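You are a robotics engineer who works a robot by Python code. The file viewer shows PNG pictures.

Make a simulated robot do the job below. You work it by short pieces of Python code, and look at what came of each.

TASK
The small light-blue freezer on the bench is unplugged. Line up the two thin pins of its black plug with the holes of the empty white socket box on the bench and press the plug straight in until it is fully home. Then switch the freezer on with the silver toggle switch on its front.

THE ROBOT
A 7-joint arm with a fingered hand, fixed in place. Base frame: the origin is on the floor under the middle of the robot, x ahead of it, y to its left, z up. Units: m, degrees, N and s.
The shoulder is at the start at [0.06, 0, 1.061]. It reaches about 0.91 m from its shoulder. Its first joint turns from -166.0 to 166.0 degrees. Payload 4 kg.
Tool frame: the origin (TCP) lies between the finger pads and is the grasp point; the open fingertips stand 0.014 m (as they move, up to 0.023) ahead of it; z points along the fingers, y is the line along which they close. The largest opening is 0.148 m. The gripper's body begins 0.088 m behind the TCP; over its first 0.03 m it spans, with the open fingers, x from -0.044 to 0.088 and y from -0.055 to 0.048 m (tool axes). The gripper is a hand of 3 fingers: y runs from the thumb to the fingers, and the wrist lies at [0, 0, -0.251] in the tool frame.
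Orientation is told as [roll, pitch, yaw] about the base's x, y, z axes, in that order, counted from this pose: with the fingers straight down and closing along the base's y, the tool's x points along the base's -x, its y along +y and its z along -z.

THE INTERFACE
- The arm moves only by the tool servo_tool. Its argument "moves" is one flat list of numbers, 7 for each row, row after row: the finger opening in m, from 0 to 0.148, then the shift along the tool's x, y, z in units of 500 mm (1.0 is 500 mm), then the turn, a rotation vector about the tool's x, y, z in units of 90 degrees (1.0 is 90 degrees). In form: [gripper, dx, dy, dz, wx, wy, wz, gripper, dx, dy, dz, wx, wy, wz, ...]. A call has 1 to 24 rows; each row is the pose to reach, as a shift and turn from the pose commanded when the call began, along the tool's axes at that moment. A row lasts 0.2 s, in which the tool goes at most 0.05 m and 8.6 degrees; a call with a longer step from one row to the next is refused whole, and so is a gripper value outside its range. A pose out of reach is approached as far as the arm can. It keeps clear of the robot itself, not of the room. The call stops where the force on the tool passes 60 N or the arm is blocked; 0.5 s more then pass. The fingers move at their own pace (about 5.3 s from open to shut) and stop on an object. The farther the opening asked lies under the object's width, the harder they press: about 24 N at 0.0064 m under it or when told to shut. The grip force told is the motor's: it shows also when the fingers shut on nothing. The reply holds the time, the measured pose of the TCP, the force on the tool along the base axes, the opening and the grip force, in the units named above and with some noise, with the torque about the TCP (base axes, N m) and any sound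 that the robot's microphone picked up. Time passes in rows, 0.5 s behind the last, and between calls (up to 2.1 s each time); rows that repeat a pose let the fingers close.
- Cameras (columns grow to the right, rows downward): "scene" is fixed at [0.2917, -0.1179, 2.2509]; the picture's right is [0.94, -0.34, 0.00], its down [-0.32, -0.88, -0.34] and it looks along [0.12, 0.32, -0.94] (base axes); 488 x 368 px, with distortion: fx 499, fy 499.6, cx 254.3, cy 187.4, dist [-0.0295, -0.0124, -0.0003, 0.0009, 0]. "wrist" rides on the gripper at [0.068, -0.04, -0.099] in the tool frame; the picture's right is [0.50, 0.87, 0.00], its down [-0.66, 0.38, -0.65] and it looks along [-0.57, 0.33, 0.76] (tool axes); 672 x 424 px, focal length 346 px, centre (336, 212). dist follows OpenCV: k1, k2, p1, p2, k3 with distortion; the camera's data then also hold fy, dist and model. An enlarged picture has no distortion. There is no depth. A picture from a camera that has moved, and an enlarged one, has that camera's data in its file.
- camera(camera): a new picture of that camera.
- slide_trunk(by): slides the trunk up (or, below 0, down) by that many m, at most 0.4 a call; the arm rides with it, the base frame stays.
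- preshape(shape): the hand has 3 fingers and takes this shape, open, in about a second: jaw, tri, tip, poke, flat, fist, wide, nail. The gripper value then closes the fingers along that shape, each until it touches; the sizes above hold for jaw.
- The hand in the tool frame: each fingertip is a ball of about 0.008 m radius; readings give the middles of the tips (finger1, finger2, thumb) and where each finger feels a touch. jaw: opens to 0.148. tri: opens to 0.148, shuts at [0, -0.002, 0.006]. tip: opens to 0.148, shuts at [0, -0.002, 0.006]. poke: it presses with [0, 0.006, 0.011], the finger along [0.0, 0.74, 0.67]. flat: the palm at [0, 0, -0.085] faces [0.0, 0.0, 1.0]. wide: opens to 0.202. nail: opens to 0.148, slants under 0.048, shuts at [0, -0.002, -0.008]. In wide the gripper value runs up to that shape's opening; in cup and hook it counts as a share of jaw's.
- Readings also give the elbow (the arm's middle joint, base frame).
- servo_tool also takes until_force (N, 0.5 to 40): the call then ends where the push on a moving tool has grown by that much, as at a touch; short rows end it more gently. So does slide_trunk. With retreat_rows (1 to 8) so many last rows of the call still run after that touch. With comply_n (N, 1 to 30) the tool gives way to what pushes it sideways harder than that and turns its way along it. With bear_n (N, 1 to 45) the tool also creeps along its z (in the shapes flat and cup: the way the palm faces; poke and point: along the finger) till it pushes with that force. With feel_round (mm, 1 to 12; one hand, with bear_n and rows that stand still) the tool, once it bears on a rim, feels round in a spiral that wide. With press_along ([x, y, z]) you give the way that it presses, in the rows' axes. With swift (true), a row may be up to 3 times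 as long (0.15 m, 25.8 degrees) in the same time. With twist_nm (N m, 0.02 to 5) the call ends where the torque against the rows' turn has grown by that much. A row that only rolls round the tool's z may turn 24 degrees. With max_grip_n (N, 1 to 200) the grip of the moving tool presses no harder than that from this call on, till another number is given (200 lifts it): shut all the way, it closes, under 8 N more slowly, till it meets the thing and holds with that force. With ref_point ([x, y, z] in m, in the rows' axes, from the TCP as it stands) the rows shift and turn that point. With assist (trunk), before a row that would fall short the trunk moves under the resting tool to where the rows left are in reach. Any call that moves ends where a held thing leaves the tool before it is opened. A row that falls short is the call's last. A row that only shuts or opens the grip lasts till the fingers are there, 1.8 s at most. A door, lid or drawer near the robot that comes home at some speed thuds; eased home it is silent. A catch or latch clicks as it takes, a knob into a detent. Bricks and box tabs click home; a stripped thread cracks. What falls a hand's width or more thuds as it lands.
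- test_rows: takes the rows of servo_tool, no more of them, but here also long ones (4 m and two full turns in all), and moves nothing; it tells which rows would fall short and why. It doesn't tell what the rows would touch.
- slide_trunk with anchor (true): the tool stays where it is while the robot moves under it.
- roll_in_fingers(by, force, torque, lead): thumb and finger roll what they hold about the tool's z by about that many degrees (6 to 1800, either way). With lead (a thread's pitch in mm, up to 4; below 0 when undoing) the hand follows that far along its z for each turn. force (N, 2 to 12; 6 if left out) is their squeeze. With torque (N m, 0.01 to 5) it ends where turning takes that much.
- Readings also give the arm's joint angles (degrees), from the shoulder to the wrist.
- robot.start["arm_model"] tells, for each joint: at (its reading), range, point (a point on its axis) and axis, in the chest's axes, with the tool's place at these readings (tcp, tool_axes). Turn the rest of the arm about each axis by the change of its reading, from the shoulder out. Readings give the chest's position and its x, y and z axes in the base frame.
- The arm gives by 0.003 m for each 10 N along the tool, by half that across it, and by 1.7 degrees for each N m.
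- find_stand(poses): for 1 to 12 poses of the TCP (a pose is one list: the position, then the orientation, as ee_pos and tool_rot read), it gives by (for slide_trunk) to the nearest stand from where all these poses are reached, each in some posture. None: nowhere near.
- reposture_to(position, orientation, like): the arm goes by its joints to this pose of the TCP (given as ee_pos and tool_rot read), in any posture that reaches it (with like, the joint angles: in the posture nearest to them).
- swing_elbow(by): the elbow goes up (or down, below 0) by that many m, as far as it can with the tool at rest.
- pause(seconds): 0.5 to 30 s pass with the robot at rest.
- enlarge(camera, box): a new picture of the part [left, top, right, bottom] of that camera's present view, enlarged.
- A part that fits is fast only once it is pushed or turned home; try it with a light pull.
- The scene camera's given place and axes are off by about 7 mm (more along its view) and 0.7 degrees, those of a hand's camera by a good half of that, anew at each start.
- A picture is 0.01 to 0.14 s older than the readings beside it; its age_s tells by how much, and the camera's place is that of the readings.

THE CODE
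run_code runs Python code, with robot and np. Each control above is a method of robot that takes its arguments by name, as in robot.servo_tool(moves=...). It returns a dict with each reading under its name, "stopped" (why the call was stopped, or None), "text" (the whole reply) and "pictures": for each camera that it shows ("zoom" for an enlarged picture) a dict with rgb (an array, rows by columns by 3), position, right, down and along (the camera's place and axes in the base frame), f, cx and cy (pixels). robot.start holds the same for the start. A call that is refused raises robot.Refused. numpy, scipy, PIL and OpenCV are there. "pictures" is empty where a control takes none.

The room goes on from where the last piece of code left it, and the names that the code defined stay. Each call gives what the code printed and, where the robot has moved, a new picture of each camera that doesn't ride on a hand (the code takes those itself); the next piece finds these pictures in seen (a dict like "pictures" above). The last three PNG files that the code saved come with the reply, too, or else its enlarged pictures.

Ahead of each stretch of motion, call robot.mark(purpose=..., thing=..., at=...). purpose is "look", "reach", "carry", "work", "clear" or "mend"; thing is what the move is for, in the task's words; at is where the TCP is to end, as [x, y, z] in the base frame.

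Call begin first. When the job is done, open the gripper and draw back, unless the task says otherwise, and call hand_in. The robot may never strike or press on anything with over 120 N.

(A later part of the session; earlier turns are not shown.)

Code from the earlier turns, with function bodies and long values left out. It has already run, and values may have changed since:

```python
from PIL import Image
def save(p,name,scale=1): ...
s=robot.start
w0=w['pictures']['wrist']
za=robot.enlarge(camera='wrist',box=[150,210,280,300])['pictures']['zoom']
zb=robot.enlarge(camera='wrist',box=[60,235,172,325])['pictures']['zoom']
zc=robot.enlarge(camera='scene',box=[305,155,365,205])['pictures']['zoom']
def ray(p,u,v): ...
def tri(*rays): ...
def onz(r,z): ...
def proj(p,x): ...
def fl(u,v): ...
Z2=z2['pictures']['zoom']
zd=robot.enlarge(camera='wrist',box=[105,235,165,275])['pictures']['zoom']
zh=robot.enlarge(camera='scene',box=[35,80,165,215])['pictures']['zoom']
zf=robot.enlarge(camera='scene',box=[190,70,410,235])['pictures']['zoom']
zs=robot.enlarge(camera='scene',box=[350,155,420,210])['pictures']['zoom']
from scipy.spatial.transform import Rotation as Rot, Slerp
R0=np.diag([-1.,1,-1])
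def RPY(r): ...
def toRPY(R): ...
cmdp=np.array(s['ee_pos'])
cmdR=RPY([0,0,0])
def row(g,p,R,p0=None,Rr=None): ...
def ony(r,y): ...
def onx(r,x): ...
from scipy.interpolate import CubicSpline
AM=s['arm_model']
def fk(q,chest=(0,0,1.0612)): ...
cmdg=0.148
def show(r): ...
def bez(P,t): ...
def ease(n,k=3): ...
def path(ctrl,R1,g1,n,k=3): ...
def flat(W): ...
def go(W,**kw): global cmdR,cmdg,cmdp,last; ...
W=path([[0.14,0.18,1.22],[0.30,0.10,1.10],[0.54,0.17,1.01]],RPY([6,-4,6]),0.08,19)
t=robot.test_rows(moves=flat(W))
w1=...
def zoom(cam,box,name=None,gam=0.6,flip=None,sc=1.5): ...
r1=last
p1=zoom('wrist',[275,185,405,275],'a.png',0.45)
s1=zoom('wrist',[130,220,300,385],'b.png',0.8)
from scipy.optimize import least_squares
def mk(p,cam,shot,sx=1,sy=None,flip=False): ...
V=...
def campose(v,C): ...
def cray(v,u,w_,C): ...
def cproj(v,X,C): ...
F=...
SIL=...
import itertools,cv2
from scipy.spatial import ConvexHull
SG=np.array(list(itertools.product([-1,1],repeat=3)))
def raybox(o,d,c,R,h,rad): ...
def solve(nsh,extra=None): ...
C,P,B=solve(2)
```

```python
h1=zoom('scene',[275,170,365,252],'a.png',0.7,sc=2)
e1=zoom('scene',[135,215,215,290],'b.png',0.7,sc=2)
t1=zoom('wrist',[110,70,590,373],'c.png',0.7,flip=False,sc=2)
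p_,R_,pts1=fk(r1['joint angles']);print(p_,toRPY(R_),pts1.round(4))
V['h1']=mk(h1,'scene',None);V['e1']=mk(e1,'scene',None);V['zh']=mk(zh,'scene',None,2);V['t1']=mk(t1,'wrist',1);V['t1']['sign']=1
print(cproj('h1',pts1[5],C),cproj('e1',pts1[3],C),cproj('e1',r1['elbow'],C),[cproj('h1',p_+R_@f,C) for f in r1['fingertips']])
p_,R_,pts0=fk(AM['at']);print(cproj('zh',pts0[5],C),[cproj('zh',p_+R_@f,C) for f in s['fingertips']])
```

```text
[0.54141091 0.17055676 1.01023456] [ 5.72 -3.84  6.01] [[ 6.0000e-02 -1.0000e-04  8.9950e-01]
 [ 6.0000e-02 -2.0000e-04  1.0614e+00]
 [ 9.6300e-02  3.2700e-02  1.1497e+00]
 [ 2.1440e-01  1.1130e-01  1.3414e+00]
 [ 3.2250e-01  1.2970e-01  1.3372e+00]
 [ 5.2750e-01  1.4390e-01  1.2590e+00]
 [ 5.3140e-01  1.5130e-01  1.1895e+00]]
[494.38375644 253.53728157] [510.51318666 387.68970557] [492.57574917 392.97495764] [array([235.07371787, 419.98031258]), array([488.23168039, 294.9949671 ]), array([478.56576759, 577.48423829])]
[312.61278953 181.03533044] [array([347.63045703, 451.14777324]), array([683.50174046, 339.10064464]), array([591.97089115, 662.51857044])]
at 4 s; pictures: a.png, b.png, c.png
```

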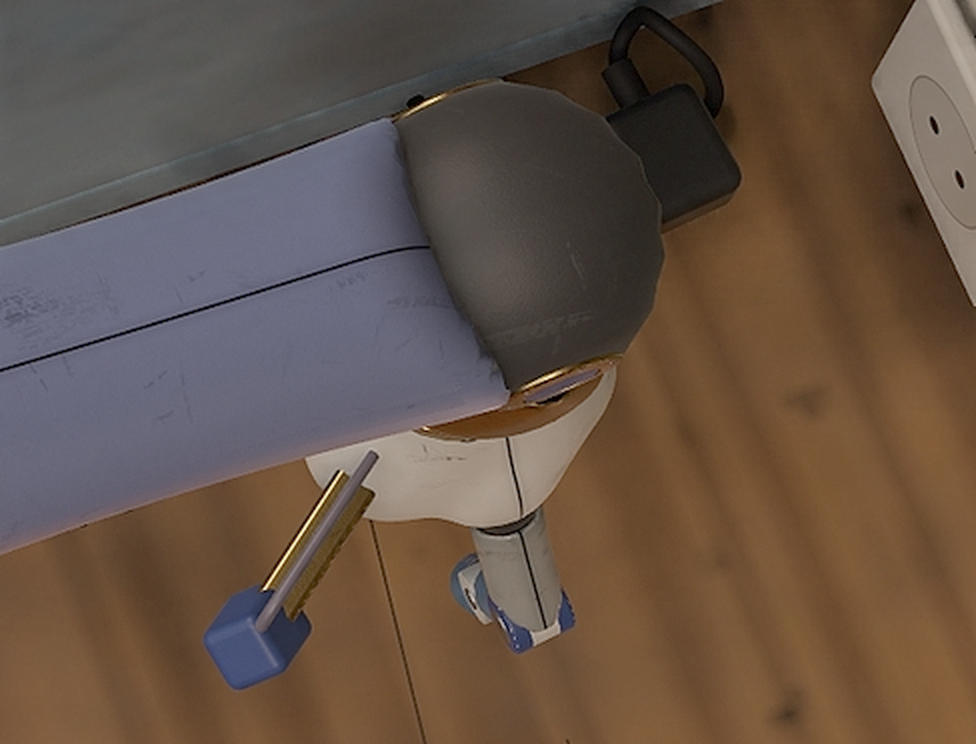

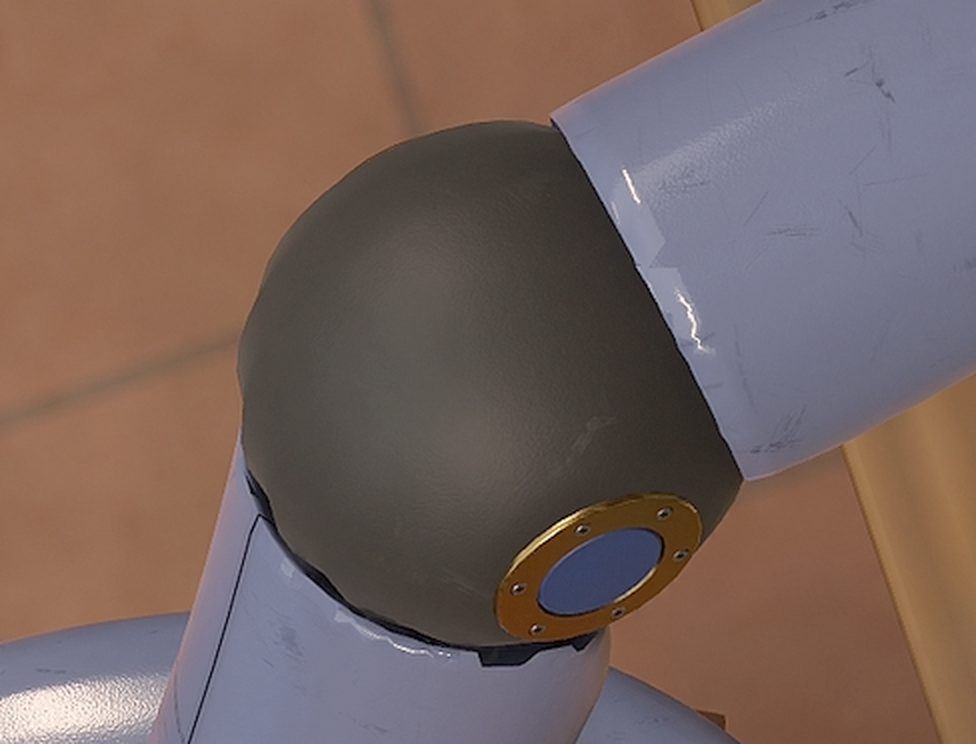

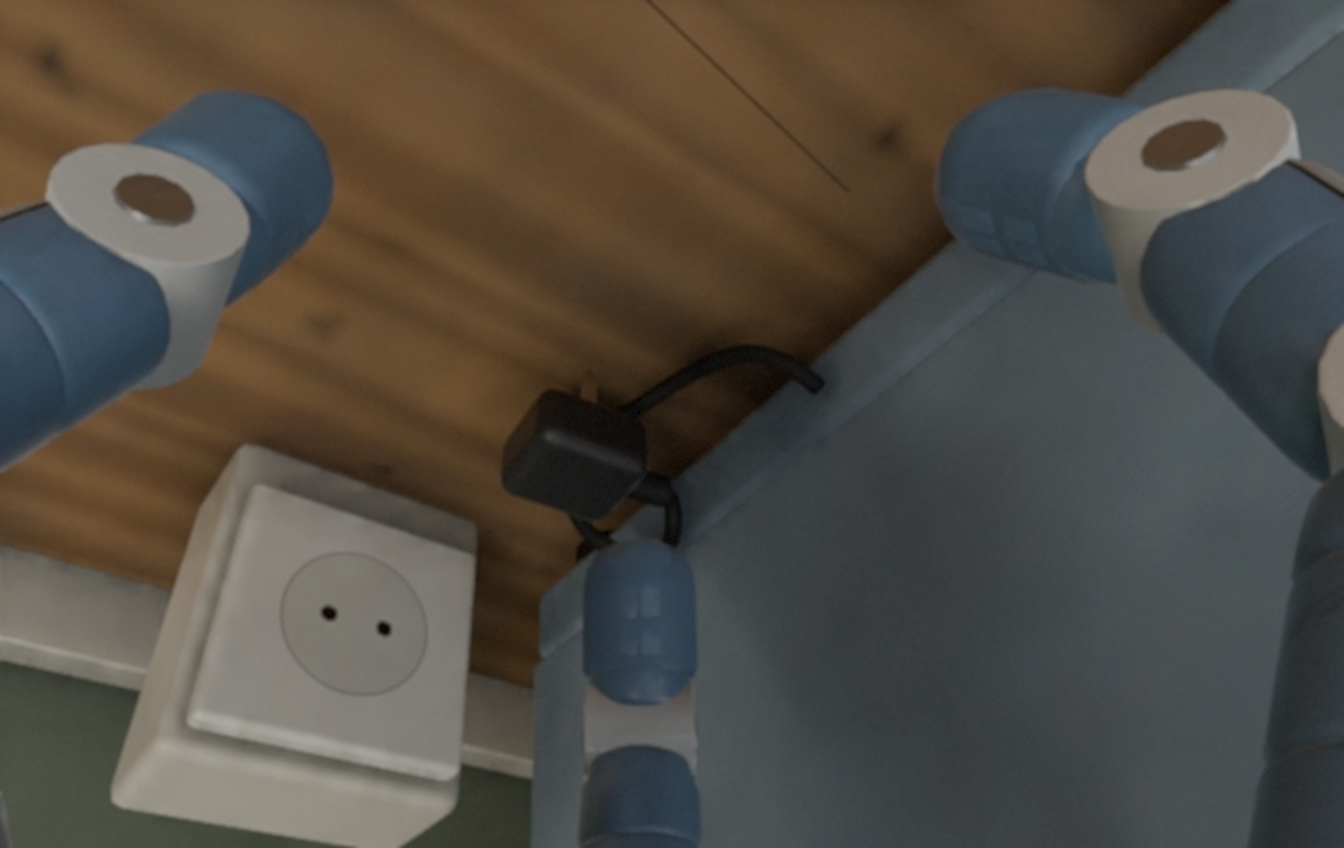

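```python
DIRS=np.array([[.866,.5,0],[-.866,.5,0],[0,-1,0]])
TIPS={'t1':(r1,0.048,[[(1050,88),(1005,95),(970,115),(945,148),(936,185),(945,222),(965,245)],[(583,595),(592,565),(615,545),(645,539),(675,552),(692,578),(696,605)],[(222,91),(265,96),(300,118),(325,150),(333,185),(325,215)]]),
 'w0':(s,0.082,[[(605,42),(585,47),(568,60),(560,75),(562,92),(572,108)],[(321,325),(325,312),(338,306),(351,312),(356,325)],[(70,44),(90,49),(105,58),(115,72),(117,85),(110,103)]])}
Mt=np.array([[.5,.866,0],[-.6555,.3785,-.6536],[-.566,.3268,.7569]]).T
U,_,Vt=np.linalg.svd(Mt);Mt=U@Vt
camt=np.array([0.0683,-0.0395,-0.099])
def toolof(v):
    o,M=campose(V[v] if isinstance(v,str) else v,{'wrist':np.zeros(6)});R=M@Mt.T;return o-R@camt,R
print(toolof('w0')[0],toRPY(toolof('w0')[1]),toolof('w1')[0],toRPY(toolof('w1')[1]))
def pdist(r,X): return np.linalg.norm(np.cross(X-r[0],r[1]))
def tipres(C,par):
    out=[]
    for v,(rr,rad,S) in TIPS.items():
        p,R=toolof(v);Cc={'wrist':C['wrist']}
        for i in range(3):
            X=p+R@(DIRS[i]*(rad+par[0])+[0,0,0.006+par[1]])
            out+=[(pdist(cray(v,u,w_,Cc),X)-par[2])/0.0007 for u,w_ in S[i]]
    return np.r_[out,par[0]/.0015,par[1]/.0015]
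o=least_squares(lambda x:np.r_[tipres({'wrist':x[:6]},x[6:]),x[:6]/np.r_[.003,.003,.004,[np.radians(.3)]*3]],np.r_[np.zeros(8),.009],x_scale=.001)
print(o.cost,(o.x[:3]*1000).round(1),np.degrees(o.x[3:6]).round(2),o.x[6:].round(4))
tpar=o.x[6:]
def extra(C,P,B):
    pa,Ra=toolof('w0');pb,Rb=toolof('w1')
    return np.r_[tipres(C,tpar)*0.4,(cproj('zh',pa-Ra[:,2]*.251,C)-[299,179])/4,(cproj('h1',pb-Rb[:,2]*.251,C)-[502,243])/5,(cproj('e1',pts1[3],C)-[503,385])/8,
      (cproj('zh',pa+Ra@[0,-.083,.005],C)-[582,660])/3,(cproj('zh',pa+Ra@[-.072,.0415,.005],C)-[680,332])/3,(cproj('h1',pb+Rb@[0,-.049,.005],C)-[482,585])/5]
C,P,B=solve(2,extra)
```

```text
[0.11974418 0.37792782 1.23910172] [-0.02 -0.01 -0.03] [0.54211995 0.17101655 1.00932577] [ 5.75 -3.83  5.98]
5.489910246092737 [-0.1 -2.5  6.2] [ 0.08 -0.22  0.17] [ 0.0018 -0.0011  0.0092]
cost 11.519073472962955 177
scene [0.1 2.3 0.7] [-0.53 -0.32  0.29]
wrist [ 0.5 -2.3  6.2] [ 0.14 -0.46  0.2 ]
0 [ 0.  -0.1 -0. ] [-0.01  0.   -0.02]
1 [ 0.  0. -0.] [-0. -0.  0.]
hL [0.7497 0.2242 0.9265] [1.2 1.  1.4]
hR [0.7497 0.2052 0.9265] [1.2 1.  1.4]
knot [0.7523 0.2167 0.8612] [1.6 1.3 1.9]
rear [0.7759 0.3    0.877 ] [1.8 1.7 2.7]
cord [0.6099 0.2976 0.8904] [1.2 1.4 2. ]
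scr [0.5642 0.2726 0.8612] [1.3 1.6 2. ]
knot2 [0.5463 0.2703 0.8612] [1.2 1.5 2. ]
knot3 [0.6951 0.1685 0.8612] [1.5 1.3 2. ]
ttip [0.3287 0.3841 1.0733] [1.6 0.9 1.9]
tbase [0.3567 0.384  1.0869] [1.7 1.  1.8]
front [0.3601 0.3025 0.8786] [1.9 1.8 4.3]
pin [0.6675 0.2517 0.8618] [1.3 1.1 1.6]
plug [0.6768 0.2515 0.8917] [1.4 0.2 5.3] [0.0355 0.0395 0.0247] 0.0066 sd [ 1.   1.1  1.4 18.9 33.2 13.8  0.3  0.3  0.4  0.8]
at 4 s; pictures: none, as the robot has not moved
```

```python
pb,Rb=toolof('w1')
def toolray(v,u,w_):
    p,R=toolof(v);o,d=cray(v,u,w_,{'wrist':C['wrist']});return R.T@(o-p),R.T@d
print('distal',onx(toolray('w1',248,212),0.011),'mid',onx(toolray('w1',25,300),0.013),'mid edge',onx(toolray('w1',124,320),0.012))
print('distal open',onx(toolray('w0',48,92),0.011))
def poly(pts,n=60):
    pts=np.array(pts,float);return CubicSpline(np.arange(len(pts)),pts)(np.linspace(0,len(pts)-1,n))
for pp,cand in (([(600,75),(650,105),(672,138)],[(520,245),(590,295),(630,345),(634,400)]),([(130,520),(240,556),(380,510),(540,415)],[(146,385),(185,440),(260,465),(350,455),(435,445),(520,440)]),([(447,203)],[(470,320),(476,332),(485,350)])):
    for q in pp:
        best=min((tri(cray('p1',*q,C),cray('zc',*c_,C)) for c_ in poly(cand)),key=lambda a:a[1][0]);print(q,best)
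print('reach',[ (q4,np.linalg.norm(fk([0,0,0,q4,0,0,0])[2][5]-fk([0,0,0,q4,0,0,0])[2][1]).round(4)) for q4 in (2,10,20,30)])
for q in [(305,465),(375,520),(500,525),(612,390)]: print('palm',Rb.T@(onz(cray('h1',*q,C),pb[2]+0.1)-pb))
for q in [(490,252),(550,285),(575,390),(520,450)]: pa,Ra=toolof('w0');print('palm',Ra.T@(onz(cray('zh',*q,C),pa[2]+0.1)-pa))
print('freezer',ony(cray('zf',150,403,C),0.298),ony(cray('zf',910,148,C),0.298),tri(cray('zs',230,70,C),cray('s1',171,297,C)))
```

```text
distal [ 0.011  -0.0533 -0.0198] mid [ 0.013  -0.0646 -0.0512] mid edge [ 0.012  -0.0565 -0.0487]
distal open [ 0.011  -0.0776 -0.0201]
(600, 75) (array([0.6958, 0.2768, 0.9053]), [0.0001, 0.0001])
(650, 105) (array([0.6986, 0.2707, 0.9011]), [0.0001, 0.0001])
(672, 138) (array([0.6999, 0.2682, 0.8958]), [0.0001, 0.0001])
(130, 520) (array([0.6125, 0.2904, 0.8835]), [0.0001, 0.0001])
(240, 556) (array([0.6232, 0.2831, 0.8721]), [0.0003, 0.0003])
(380, 510) (array([0.6445, 0.2784, 0.8652]), [0.0, 0.0])
(540, 415) (array([0.673 , 0.2724, 0.8633]), [0.0002, 0.0002])
(447, 203) (array([0.6734, 0.2865, 0.8944]), [0.0, 0.0])
reach [(2, np.float64(0.6612)), (10, np.float64(0.6638)), (20, np.float64(0.6626)), (30, np.float64(0.6564))]
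palm [ 0.04404659 -0.00908911 -0.1045812 ]
palm [ 0.0346162  -0.03014659 -0.10606791]
palm [ 0.00612585 -0.04562117 -0.10571094]
palm [-0.03743267 -0.02665686 -0.10087253]
palm [-0.02475207  0.04145504 -0.10000631]
palm [-0.04236444  0.02066552 -0.09999601]
palm [-0.04049073 -0.0235356  -0.09998232]
palm [-0.01580037 -0.03975029 -0.09998232]
freezer [0.3644 0.298  1.2532] [0.7722 0.298  1.2549] (array([0.7778, 0.2993, 0.907 ]), [0.0004, 0.0004])
at 4 s; pictures: none, as the robot has not moved
```

```python
def E(ax,a): return Rot.from_euler(ax,a,degrees=True).as_matrix()
G=E('y',-2)@E('x',10.5)@R0     # tool axes in plug frame
gp=np.array([0,0.001,0.009])   # TCP in plug frame
pc=np.array([0.6768,0.2515,0.8913]);Rp0=E('z',5.3)
Rg=Rp0@G;pg=pc+Rp0@gp
print(toRPY(Rg),pg,[(gp+G@(d*0.030+[0,0,.006])).round(4) for d in DIRS])
print('knuckles',[(pg+Rg@(d*0.058+[0,0,-.05])).round(4) for d in DIRS])
def Rp(t): return E('y',-90*t)@E('z',5.3+84.7*t)
pre=pg-Rg[:,2]*0.035+[0,-0.006,0]
rows=row(.054,pre,Rg)+row(.054,pg,Rg)
for t in np.linspace(0.1,1,10):
    rows+=row(.054,np.array([0.68+0.02*t,0.24-0.025*t,0.926])+Rp(t)@gp,Rp(t)@G)
rows+=row(.054,np.array([0.738,0.215,0.926])+Rp(1)@gp,Rp(1)@G)
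t=robot.test_rows(moves=rows);print(t['text'])
W=path([[0.62,0.195,0.995],pre-Rg[:,2]*0.04+[0,-0.01,0],pre],Rg,0.054,10)
print(np.array([w_[1] for w_ in W]).round(3))
if 'every row' in t['text']:
    robot.mark(purpose='reach',thing='black plug',at=[float(x) for x in pre])
    r2=go(W)
    w2=robot.camera(camera='wrist')['pictures']['wrist'];save(w2,'a.png',1.5)
    p2=zoom('wrist',[225,70,445,260],'b.png',0.45,sc=2)
```

```text
[10.5 -2.   5.3] [0.67670763 0.25249572 0.9003    ] [array([-0.0259,  0.0168,  0.0049]), array([0.0261, 0.0168, 0.0067]), array([ 0.0004, -0.0274, -0.0024])]
knuckles [array([0.623, 0.267, 0.953]), array([0.723 , 0.2763, 0.9565]), array([0.6815, 0.1865, 0.9389])]
every row is in reach
fingertips at the last pose, as now bent (base frame): [[0.732, 0.174, 0.9], [0.729, 0.256, 0.9], [0.744, 0.215, 0.971]]
[[0.547 0.172 1.009]
 [0.559 0.176 1.006]
 [0.579 0.183 1.002]
 [0.601 0.191 0.996]
 [0.622 0.2   0.988]
 [0.642 0.21  0.979]
 [0.66  0.221 0.967]
 [0.672 0.231 0.953]
 [0.676 0.237 0.941]
 [0.676 0.24  0.935]]
time_s: 6.9
ee_pos: [0.676, 0.2408, 0.9331]
tool_rot: [10.6, -2.0, 5.4]
force: [1.0, 0.3, 0.0]
moment: [-0.01, 0.01, 0.03]
gripper_width: 0.054
gripper_force: 0.1
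shape: jaw
fingertips: [[0.0296, 0.0173, 0.0063], [-0.0303, 0.0182, 0.0061], [-0.0001, -0.0345, 0.0059]]
joint angles: [-25.5, 64.1, -27.4, 34.9, 35.1, 81.5, -86.6]
elbow: [0.3535, 0.1201, 1.1793]
joints allow a turn about the tool's z of: [260.0, -90.0]
trunk travel left (down, up): [-0.496, 0.094]
chest position: [-0.0007, 0.0006, 1.0612]
chest axes: [[1.0, 0.0, -0.0001], [0.0, 1.0, -0.0001], [0.0001, 0.0001, 1.0]]
at 7 s; pictures: scene, a.png, b.png
```

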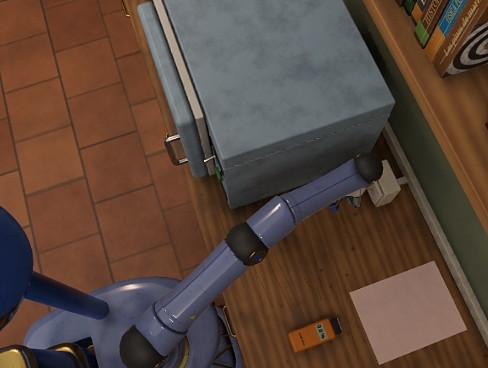

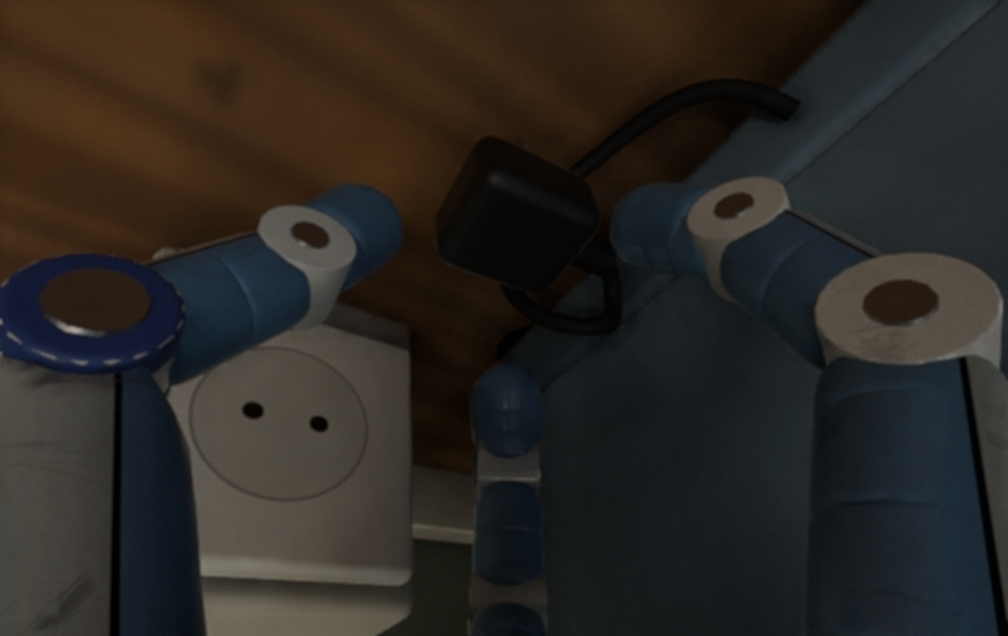

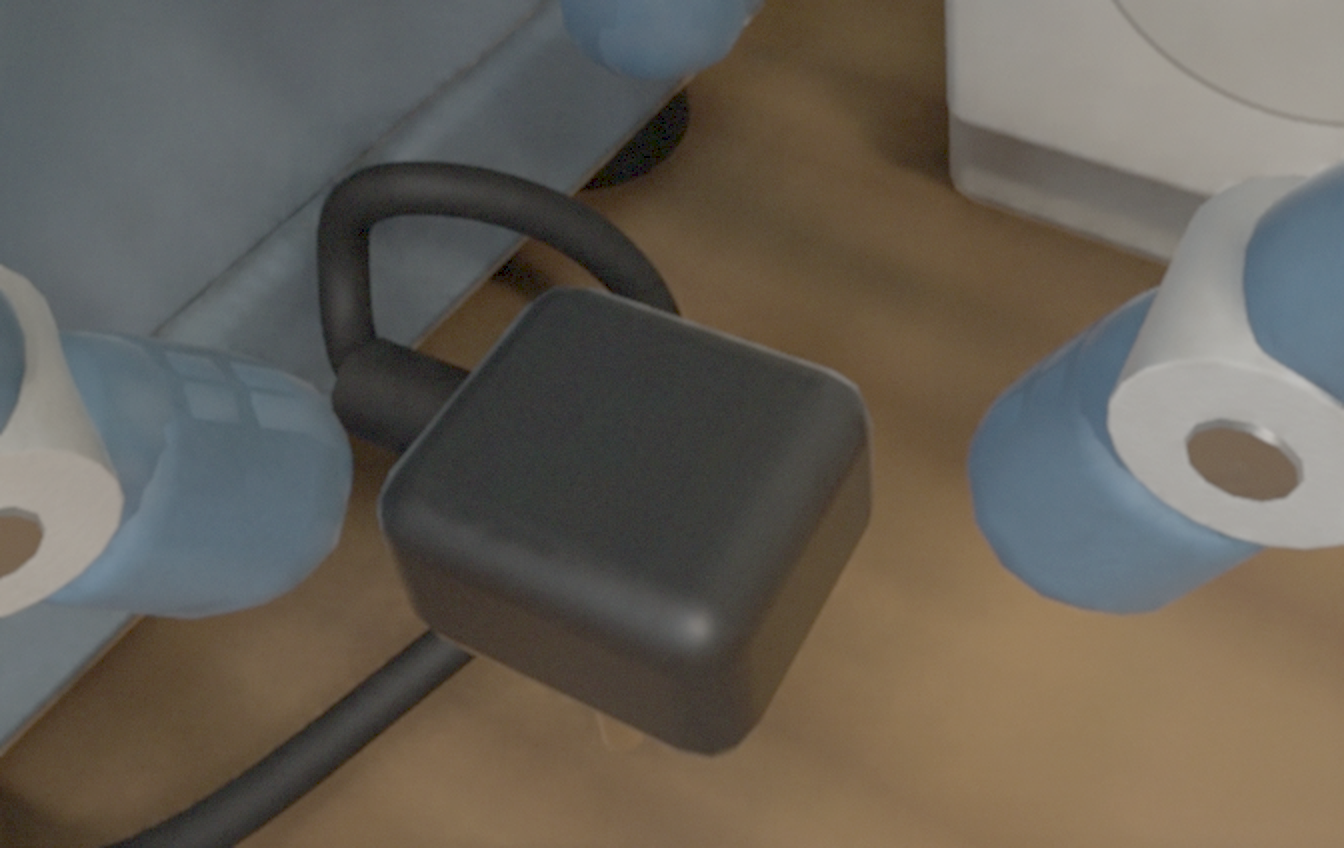

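```python
s2=zoom('wrist',[110,205,290,400],'c.png',0.7,sc=2)
V['w2']=mk(w2,'wrist',2,1.5);V['p2']=mk(p2,'wrist',2);V['s2']=mk(s2,'wrist',2)
print(w2['position'],p2['position'],s2['position'],toolof('w2')[0],toRPY(toolof('w2')[1]),cmdp,toRPY(cmdR),fk(r2['joint angles'])[0])
def blob(p,uv,rad=25):
    g=np.asarray(p.get('raw',p['rgb'])).astype(float).mean(2);u,v=map(int,uv)
    a=g[v-rad:v+rad+1,u-rad:u+rad+1];m=a<(np.median(a)+a.min())/2
    yy,xx=np.nonzero(m);return (xx.mean()+u-rad+.5,yy.mean()+v-rad+.5)
for n in('hL','hR'):
    pr=cproj('s2',P[n],C);b=blob(s2,pr,32);print(n,pr,b);F[n].append(('s2',b[0],b[1],1.5))
F['cord'].append(('w2',793,110,2));F['knot3'].append(('w2',222,82,4));F['pin'].append(('p2',622,733,5))
SIL['p2']=[(378,510),(388,475),(440,408),(500,342),(535,298),(565,287),(610,294),(700,323),(780,353),(845,379),(870,425),(872,480),(866,525),(820,615),(760,718),(738,745),(712,755),(675,746),(580,703),(490,661),(430,625),(405,580)]
C,P,B=solve(3,extra)
print(toolof('w2')[0]+C[2][:3])
```

```text
[0.6096 0.1763 1.0221] [0.6096 0.1763 1.0221] [0.6096 0.1763 1.0221] [0.67577521 0.23960726 0.93469765] [10.51 -2.23  5.32] [0.6761009  0.24003381 0.93469296] [10.5 -2.   5.3] [0.67508314 0.24030795 0.9341279 ]
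hL [607.47800773 519.02173436] (np.float64(616.1020299145299), np.float64(509.7788461538462))
hR [796.08174739 558.51686703] (np.float64(805.6880081300812), np.float64(549.3414634146342))
cost 16.66745156488003 215
scene [-0.6  2.   0.9] [-0.55 -0.28  0.32]
wrist [ 0.8 -2.6  6.2] [ 0.03 -0.58  0.24]
0 [ 0.  -0.1 -0.1] [-0.    0.02 -0.01]
1 [-0.  -0.1  0.3] [ 0.   -0.03 -0.01]
2 [ 0.   0.2 -0.2] [ 0.    0.01 -0.01]
hL [0.7493 0.2233 0.9278] [0.9 0.8 1.1]
hR [0.7493 0.2044 0.9278] [0.9 0.8 1.1]
knot [0.752  0.2159 0.8627] [1.4 1.1 1.6]
rear [0.7754 0.2989 0.8787] [1.7 1.4 2.4]
cord [0.6098 0.2965 0.8918] [0.8 1.  1.4]
scr [0.5643 0.2718 0.8627] [1.2 1.4 1.6]
knot2 [0.5463 0.2695 0.8627] [1.1 1.4 1.6]
knot3 [0.695  0.1683 0.8627] [1.2 1.  1.6]
ttip [0.3289 0.3838 1.0737] [1.6 0.9 1.9]
tbase [0.3568 0.3836 1.0874] [1.6 0.9 1.7]
front [0.3603 0.3021 0.8793] [1.8 1.7 4.3]
pin [0.6671 0.2509 0.8635] [0.9 0.9 1.3]
plug [0.6765 0.2507 0.8932] [1.4 0.6 5.3] [0.0353 0.0393 0.0245] 0.0063 sd [ 0.8  0.8  1.1 15.8 24.7 10.7  0.3  0.2  0.3  0.7]
[0.67578786 0.23976368 0.93446155]
at 7 s; pictures: c.png
```

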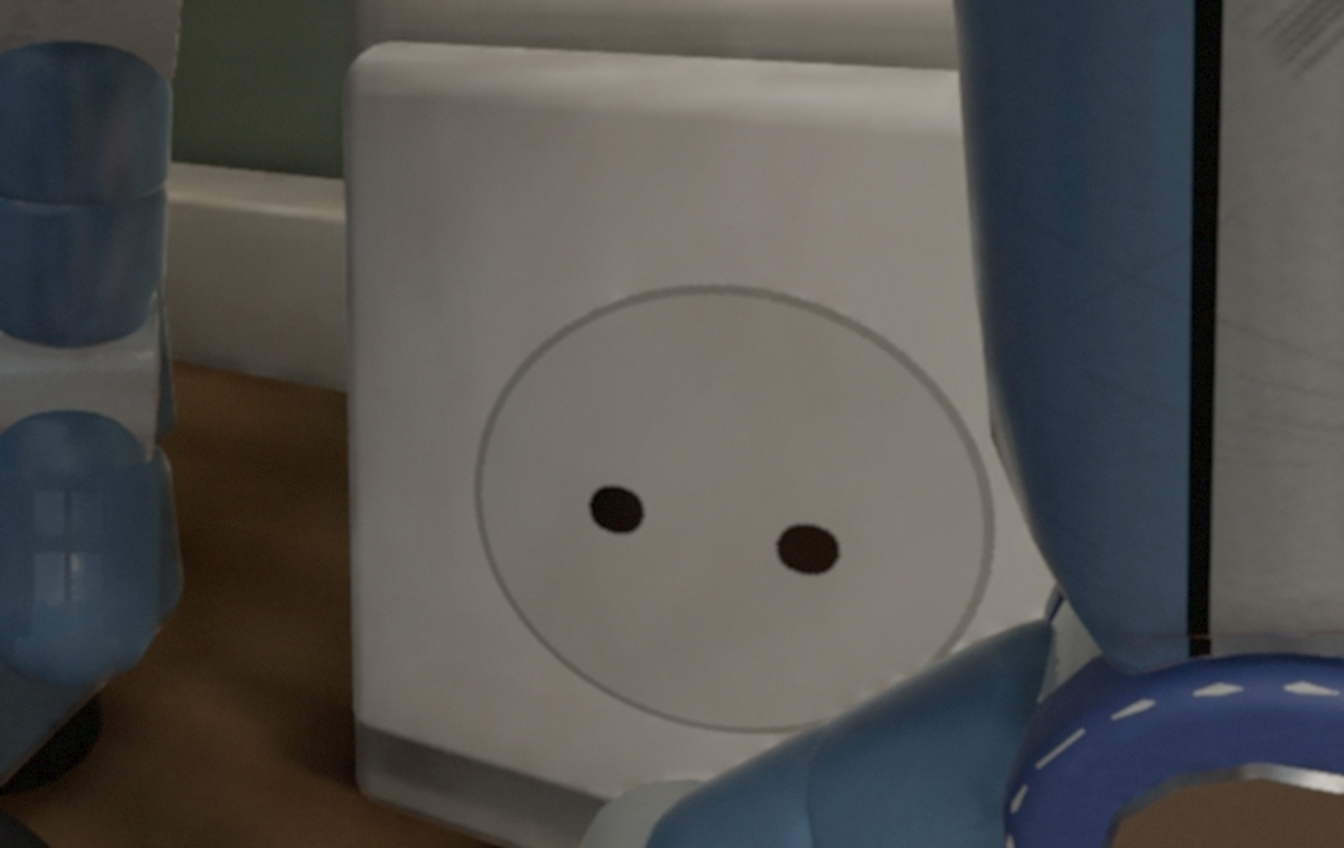

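```python
pc=np.array([0.6767,0.2508,0.893]);gp=np.array([0,0.001,0.0095]);pg=pc+Rp0@gp
robot.mark(purpose='reach',thing='black plug',at=[float(x) for x in pg])
W=path([pg+[0,-0.002,0.018],pg],Rg,0.054,8,2)
r3=go(W,until_force=4)
w3=robot.camera(camera='wrist')['pictures']['wrist'];save(w3,'a.png',1.5)
p3=zoom('wrist',[225,100,445,310],'b.png',0.45,sc=2)
V['p3']=mk(p3,'wrist',3);print(toolof('p3')[0],toRPY(toolof('p3')[1]))
c3=zoom('scene',[310,155,385,220],'c.png',0.6,sc=2)
```

```text
time_s: 9.1
ee_pos: [0.6776, 0.2505, 0.9031]
tool_rot: [10.6, -2.4, 5.3]
force: [0.6, 0.4, 2.5]
moment: [0.09, -0.06, 0.02]
gripper_width: 0.0549
gripper_force: 0.0
shape: jaw
fingertips: [[0.0296, 0.0173, 0.0063], [-0.0312, 0.018, 0.0059], [-0.0001, -0.0345, 0.0059]]
joint angles: [-26.0, 66.7, -26.6, 35.1, 35.1, 78.4, -86.3]
elbow: [0.3568, 0.1233, 1.1642]
joints allow a turn about the tool's z of: [260.0, -90.0]
trunk travel left (down, up): [-0.496, 0.094]
chest position: [-0.0008, 0.0006, 1.0612]
chest axes: [[1.0, 0.0, 0.0], [0.0, 1.0, -0.0001], [0.0, 0.0001, 1.0]]
[0.67928672 0.25146744 0.90367141] [10.67 -2.32  5.32]
at 9 s; pictures: scene, a.png, b.png, c.png
```

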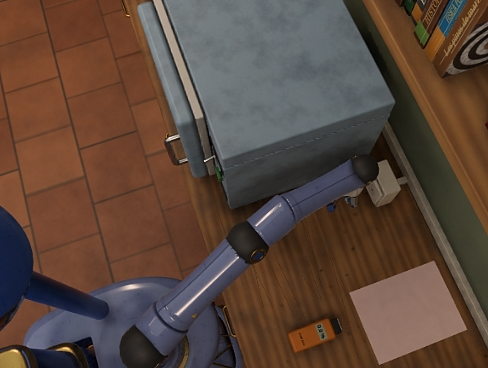

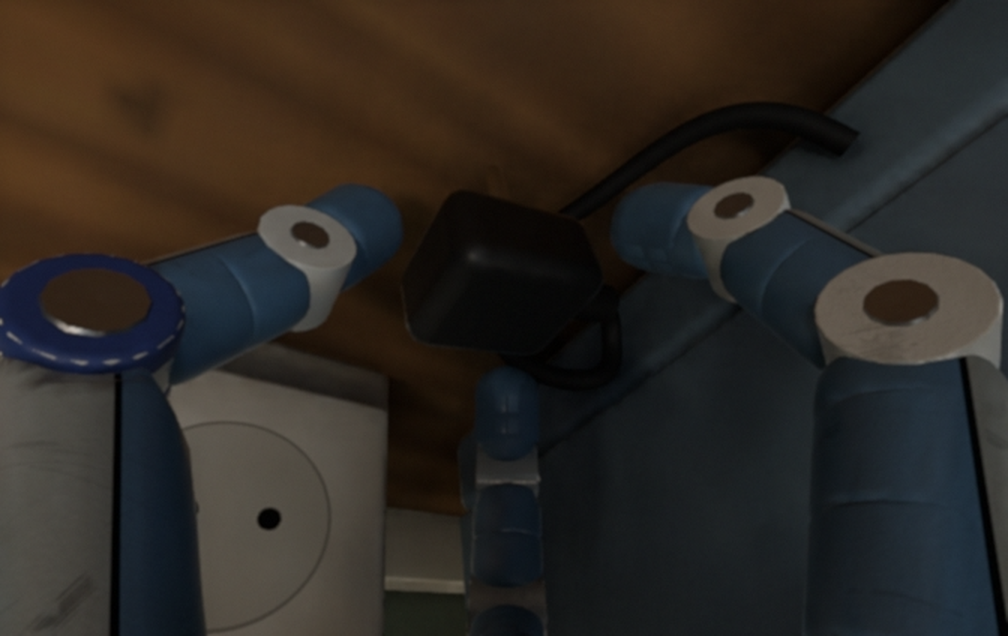

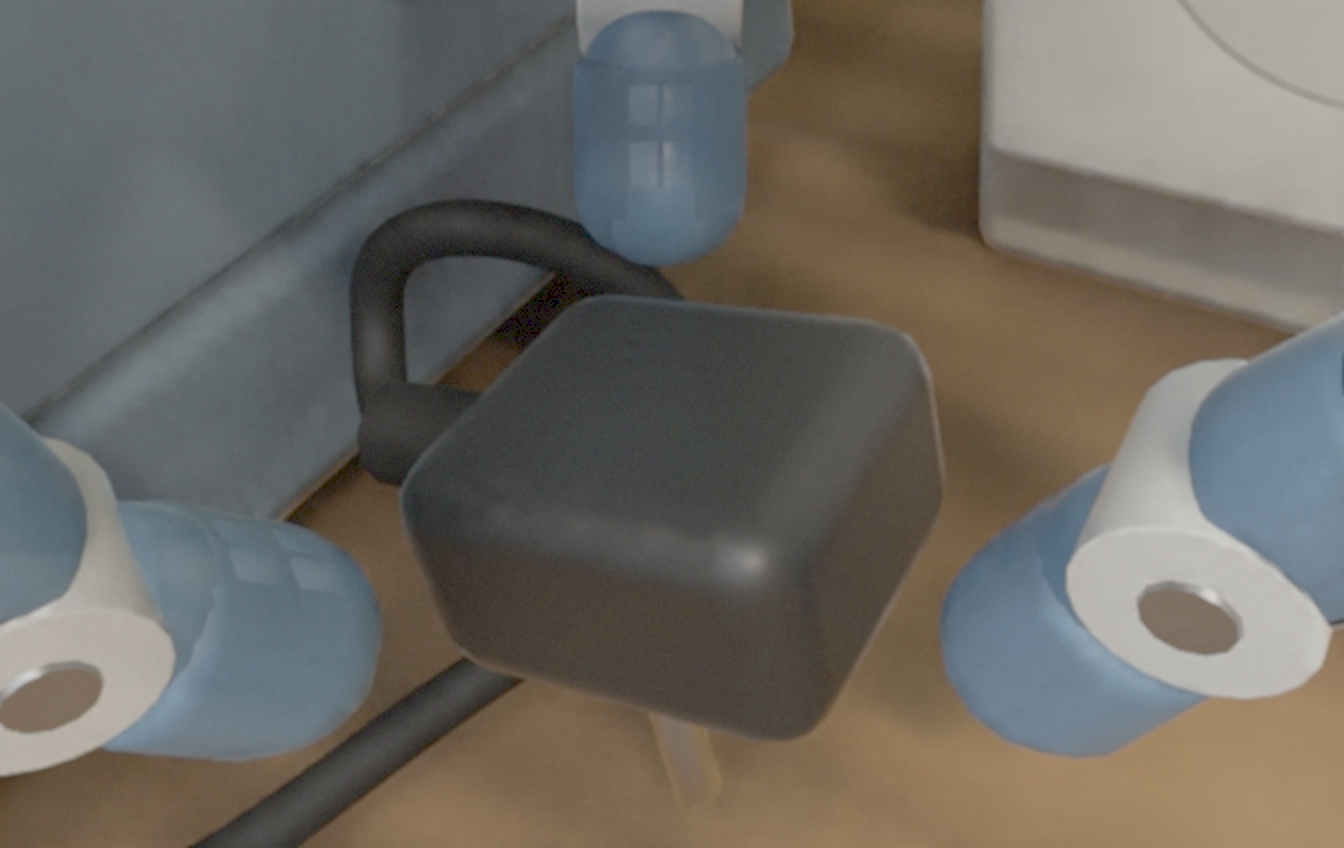

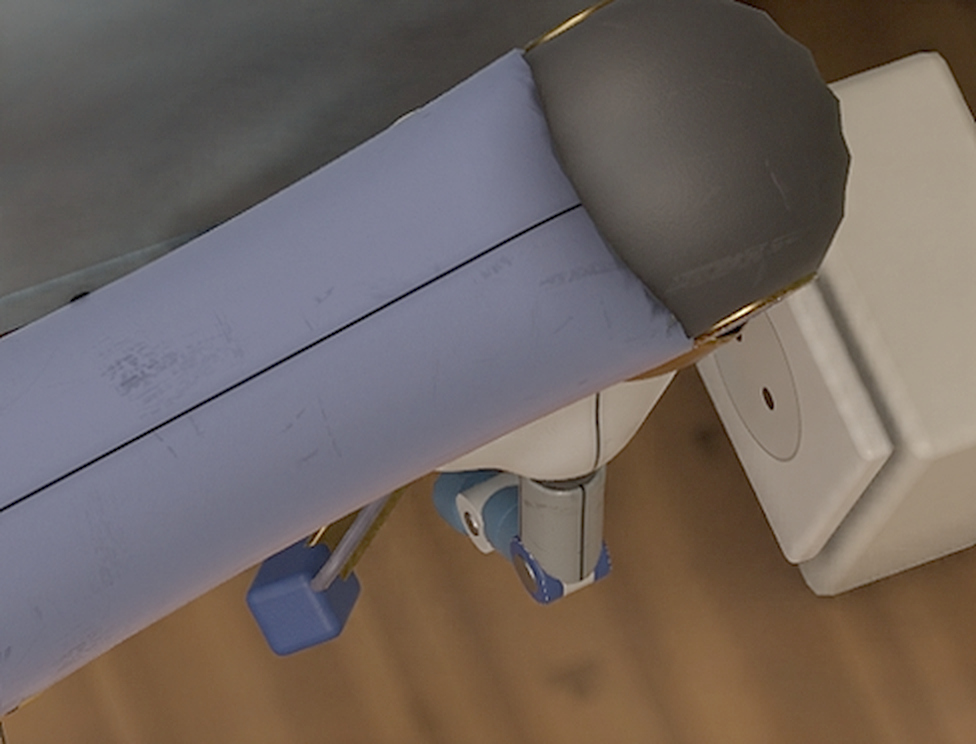

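```python
HB=B[6:9].copy();RB=B[9]
def linedist(r,a,dv):
    o,d=r;n=np.cross(d,dv);return (a-o)@n/np.linalg.norm(n)
def fitplug(sil,c0,Rinit,pts=(),lines=()):
    def res(x):
        R=Rot.from_rotvec(x[3:]).as_matrix()@Rinit;r=[]
        for v in sil: r+=[raybox(*cray(v,u,w_,C),x[:3],R,HB,RB)/0.0003 for u,w_ in sil[v]]
        for v,X,uv,sg in pts: r+=list((cproj(v,x[:3]+R@X,C)-uv)/sg)
        for v,X,D,uv,sg in lines: r.append(linedist(cray(v,*uv,C),x[:3]+R@X,R@D)/sg)
        return np.array(r)
    o=least_squares(res,np.r_[c0,0,0,0],x_scale=[.001]*3+[.03]*3);sd=np.sqrt(np.diag(np.linalg.inv(o.jac.T@o.jac)))
    R=Rot.from_rotvec(o.x[3:]).as_matrix()@Rinit
    print('cost',round(o.cost,1),'c',o.x[:3].round(4),'drot',np.degrees(o.x[3:]).round(1),'sd',(sd[:3]*1000).round(1),np.degrees(sd[3:]).round(1))
    return o.x[:3],R
RB0=Rot.from_rotvec(B[3:6]).as_matrix()
PIN=RB0.T@(P['pin']-B[:3]);print(PIN)
SR=RB0.T@(tri(cray('p1',447,203,C),cray('zc',476,332,C),cray('p2',356,385,C))[0]-B[:3]);print(SR)
sil3={'p3':[(401,495),(415,463),(480,396),(560,314),(590,297),(640,296),(760,308),(870,320),(908,335),(930,375),(942,460),(938,520),(880,625),(825,718),(790,740),(750,737),(620,705),(490,671),(455,645),(420,570)]}
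c3_,R3=fitplug(sil3,pc,np.eye(3),pts=[('p3',PIN,(697,785),5),('p3',SR,(385,432),8)],lines=[('p3',PIN,[0,0,1],(679,725),.0002)])
pt,Rt=toolof('p3')
print('tips in plug frame',[(R3.T@(pt+Rt@f-c3_)).round(4) for f in r3['fingertips']],[(pt+Rt@f).round(4) for f in r3['fingertips']])
V['w3']=mk(w3,'wrist',3,1.5);print(cproj('w3',P['hL'],C),cproj('w3',P['cord'],C))
print('old cord')
for q in [(345,330),(345,240),(375,195),(440,188),(520,205),(590,245),(645,295)]:
    print(q,min((tri(cray('p2',*q,C),cray('zc',*c_,C)) for c_ in poly([(478,315),(485,275),(520,245),(590,295),(630,345),(634,400)],200)),key=lambda a:a[1][0]))
```

```text
[-0.0090512   0.00032281 -0.02983639]
[-0.00115003  0.03365871  0.00313864]
cost 2.8 c [0.6793 0.2509 0.8946] drot [-8.3  4.3  7.7] sd [0.2 0.2 0.3] [0.7 0.7 0.8]
tips in plug frame [array([-0.029 ,  0.0192,  0.0052]), array([0.0312, 0.0165, 0.013 ]), array([-0.0003, -0.0315, -0.0076])] [array([0.6483, 0.2668, 0.8995]), array([0.7087, 0.2731, 0.9025]), array([0.6829, 0.2189, 0.8915])]
[265.86544931 515.70421389] [850.81196506 136.90690886]
old cord
(345, 330) (array([0.6784, 0.2927, 0.8956]), [0.0, 0.0])
(345, 240) (array([0.685 , 0.2964, 0.9025]), [0.0001, 0.0001])
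(375, 195) (array([0.6869, 0.2908, 0.91  ]), [0.0001, 0.0001])
(440, 188) (array([0.6904, 0.284 , 0.911 ]), [0.0001, 0.0001])
(520, 205) (array([0.6946, 0.2769, 0.908 ]), [0.0001, 0.0001])
(590, 245) (array([0.6986, 0.2717, 0.9009]), [0.0, 0.0])
(645, 295) (array([0.6989, 0.2652, 0.8958]), [0.0, 0.0])
at 9 s; pictures: none, as the robot has not moved
```

```python
G=E('y',-2)@E('x',7)@R0;Rg=Rp0@G
gp=np.array([0,-0.013,0.0082]);pg=pc+Rp0@gp
robot.mark(purpose='reach',thing='black plug',at=[float(x) for x in pg])
W=path([cmdp+[0,-0.003,0.009],pg+[0,-0.001,0.010],pg],Rg,0.054,8,2)
r4=go(W,until_force=4)
p4=zoom('wrist',[225,100,445,310],'b.png',0.45,sc=2)
V['p4']=mk(p4,'wrist',4);print(toolof('p4')[0],toRPY(toolof('p4')[1]),cmdp)
w4=robot.camera(camera='wrist')['pictures']['wrist'];save(w4,'a.png',1.5);V['w4']=mk(w4,'wrist',4,1.5)
```

```text
time_s: 11.1
ee_pos: [0.6784, 0.237, 0.9023]
tool_rot: [7.2, -2.2, 5.2]
force: [1.5, 0.7, 3.5]
moment: [0.1, -0.09, -0.04]
gripper_width: 0.0549
gripper_force: 0.0
shape: jaw
fingertips: [[0.0296, 0.0173, 0.0063], [-0.0312, 0.018, 0.0059], [-0.0001, -0.0345, 0.0059]]
joint angles: [-26.5, 66.9, -28.0, 34.8, 32.9, 79.0, -85.7]
elbow: [0.3563, 0.1283, 1.1616]
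joints allow a turn about the tool's z of: [260.0, -90.0]
trunk travel left (down, up): [-0.496, 0.094]
chest position: [-0.0007, 0.0007, 1.0612]
chest axes: [[1.0, 0.0, -0.0001], [0.0, 1.0, -0.0002], [0.0001, 0.0002, 1.0]]
[0.68045832 0.23779238 0.90246884] [ 7.19 -2.32  5.19] [0.67790082 0.23785558 0.9012    ]
at 11 s; pictures: scene, b.png, a.png
```

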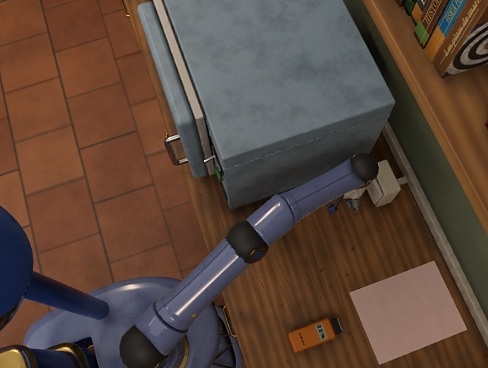

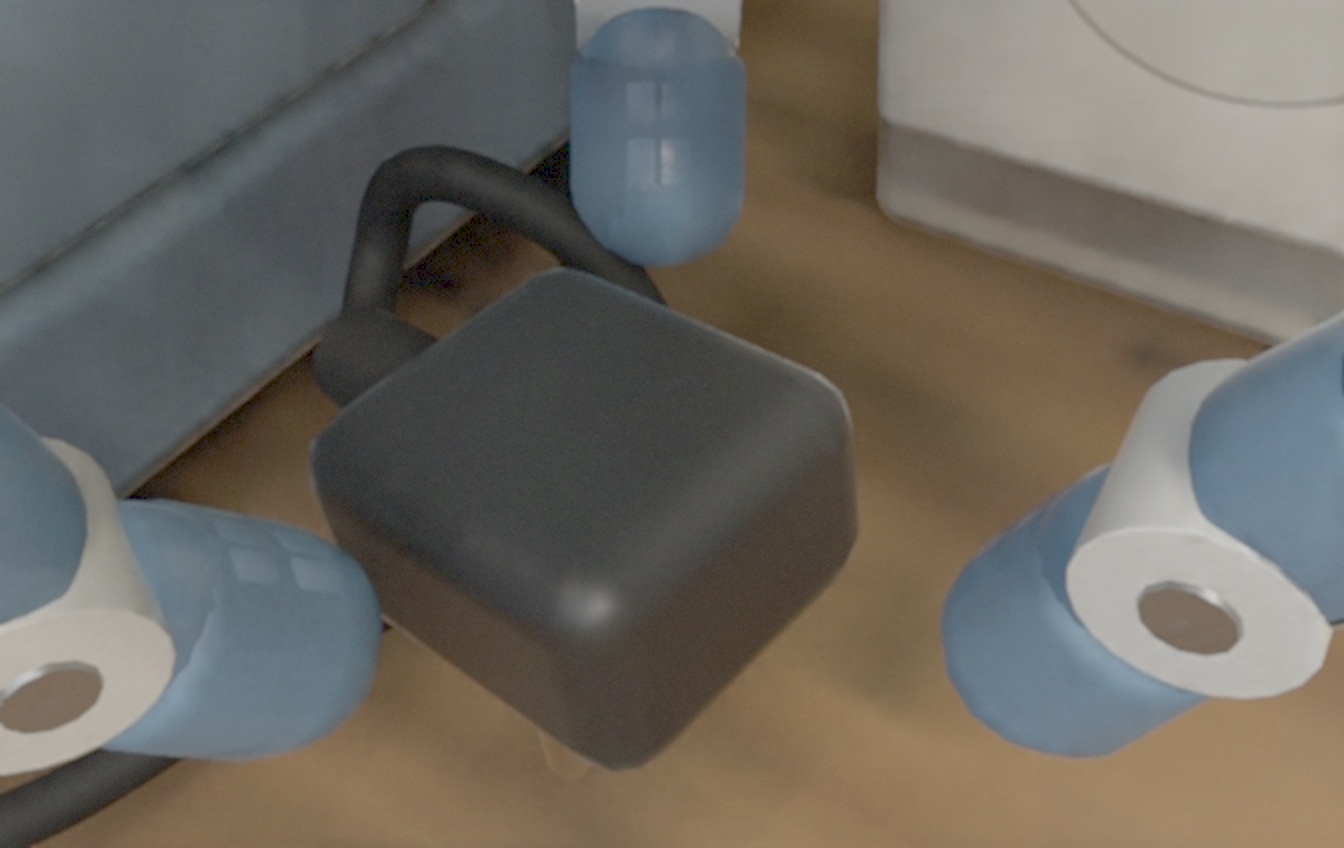

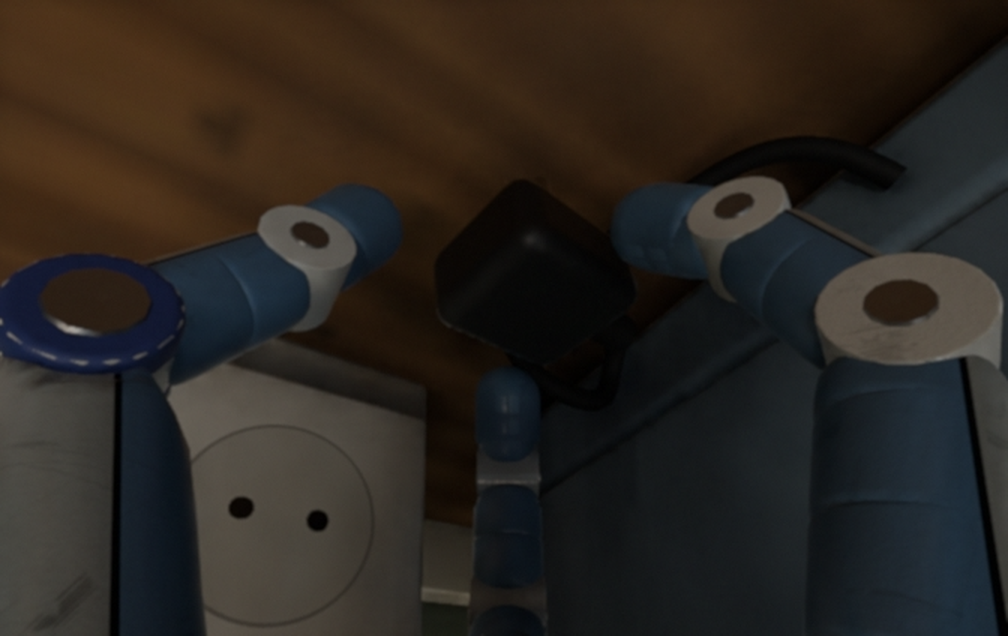

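```python
def fixshot(k,obs):
    def res(x):
        Cc=dict(C);Cc[k]=x
        return np.r_[x/np.r_[[.0007]*3,[np.radians(.1)]*3],np.concatenate([(cproj(v,P[n],Cc)-uv)/sg for v,n,uv,sg in obs])]
    o=least_squares(res,np.zeros(6),x_scale=.001);C[k]=o.x;print('shot',k,round(o.cost,1),(o.x[:3]*1000).round(1),np.degrees(o.x[3:]).round(2))
def toolc(v):
    p,R=toolof(v);e=C.get(V[v]['shot'],np.zeros(6));dR=Rot.from_rotvec(e[3:]).as_matrix();o=V[v]['position']
    return o+e[:3]+dR@(p-o),dR@R
fixshot(4,[('w4','hL',(317.5,520.5),.7),('w4','hR',(241,508),.7),('w4','cord',(898,177),1.5)])
sil4={'p4':[(309,460),(316,436),(370,388),(440,338),(525,282),(560,268),(595,276),(680,311),(760,346),(825,378),(848,412),(856,480),(856,540),(835,580),(740,675),(655,758),(618,769),(590,761),(500,701),(400,629),(330,525)]}
c4_,R4=fitplug(sil4,pc,np.eye(3),pts=[('p4',PIN,(570,756),6),('p4',SR,(360,355),10)])
pt,Rt=toolc('p4');print(pt,toRPY(Rt))
print('tips in plug frame',[(R4.T@(pt+Rt@f-c4_)).round(4) for f in r4['fingertips']],[(pt+Rt@f).round(4) for f in r4['fingertips']])
print('pins',c4_+R4@PIN,c4_+R4@(PIN*[-1,1,1]),'SR',c4_+R4@SR)
f2=pt+Rt@r4['fingertips'][1]
for q in [(440,172),(520,205),(580,245),(630,290)]:
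    o,d=cray('p4',*q,C);X=o+d*((f2-o)@d);print(q,X.round(4),np.linalg.norm(X-f2).round(4),(R4.T@(X-c4_)).round(4))
print(r4.keys())
```

```text
shot 4 0.6 [-0.5 -0.3 -0.1] [-0.01  0.01  0.02]
cost 2.4 c [0.6754 0.2434 0.8938] drot [-4.9  1.7 -6.9] sd [0.2 0.2 0.3] [1.  0.9 0.8]
[0.67988535 0.23746191 0.90236674] [ 7.18 -2.31  5.21]
tips in plug frame [array([-0.0274,  0.0058,  0.0031]), array([0.0317, 0.0188, 0.0087]), array([ 0.0128, -0.0377, -0.0046])] [array([0.649 , 0.2527, 0.8971]), array([0.7094, 0.2588, 0.9   ]), array([0.6834, 0.2042, 0.8922])]
pins [0.66539102 0.24229357 0.86428862] [0.68335368 0.2400951  0.86383387] SR [0.67836159 0.2770604  0.89402237]
(440, 172) [0.6954 0.2762 0.9062] 0.0231 [0.0155 0.0338 0.0158]
(520, 205) [0.6996 0.2698 0.9015] 0.0148 [0.0206 0.0284 0.0107]
(580, 245) [0.7015 0.264  0.8971] 0.0099 [0.0233 0.0232 0.0059]
(630, 290) [0.7021 0.2583 0.8928] 0.0103 [0.0247 0.0181 0.0012]
dict_keys(['stopped', 'text', 'time_s', 'ee_pos', 'tool_rot', 'force', 'moment', 'gripper_width', 'gripper_force', 'shape', 'fingertips', 'joint angles', 'elbow', "joints allow a turn about the tool's z of", 'trunk travel left (down, up)', 'chest position', 'chest axes', 'pictures'])
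at 11 s; pictures: none, as the robot has not moved
```

```python
tgt=cmdp+[0,0,0.018]
robot.mark(purpose='mend',thing='black plug',at=[float(x) for x in tgt])
r5=go(path([tgt],Rg,0.054,4,1))
p5=zoom('wrist',[225,80,445,290],'b.png',0.45,sc=2)
V['p5']=mk(p5,'wrist',5);print(toolof('p5')[0],toRPY(toolof('p5')[1]),cmdp)
w5=robot.camera(camera='wrist')['pictures']['wrist'];save(w5,'a.png',1.5);V['w5']=mk(w5,'wrist',5,1.5)
```

```text
time_s: 12.3
ee_pos: [0.6785, 0.2378, 0.9204]
tool_rot: [7.0, -1.9, 5.3]
force: [0.1, -0.5, 0.8]
moment: [-0.03, -0.01, 0.02]
gripper_width: 0.0546
gripper_force: 0.1
shape: jaw
fingertips: [[0.0296, 0.0173, 0.0063], [-0.0305, 0.0179, 0.006], [-0.0001, -0.0345, 0.0059]]
joint angles: [-26.1, 66.3, -27.9, 32.5, 32.4, 81.7, -84.8]
elbow: [0.3552, 0.1268, 1.1669]
joints allow a turn about the tool's z of: [260.0, -90.0]
trunk travel left (down, up): [-0.496, 0.094]
chest position: [-0.0008, 0.0006, 1.0612]
chest axes: [[1.0, 0.0, 0.0], [0.0, 1.0, -0.0001], [0.0, 0.0001, 1.0]]
[0.67707198 0.2374311  0.91955409] [ 6.98 -2.07  5.22] [0.67790082 0.23785558 0.9192    ]
at 12 s; pictures: scene, b.png, a.png
```

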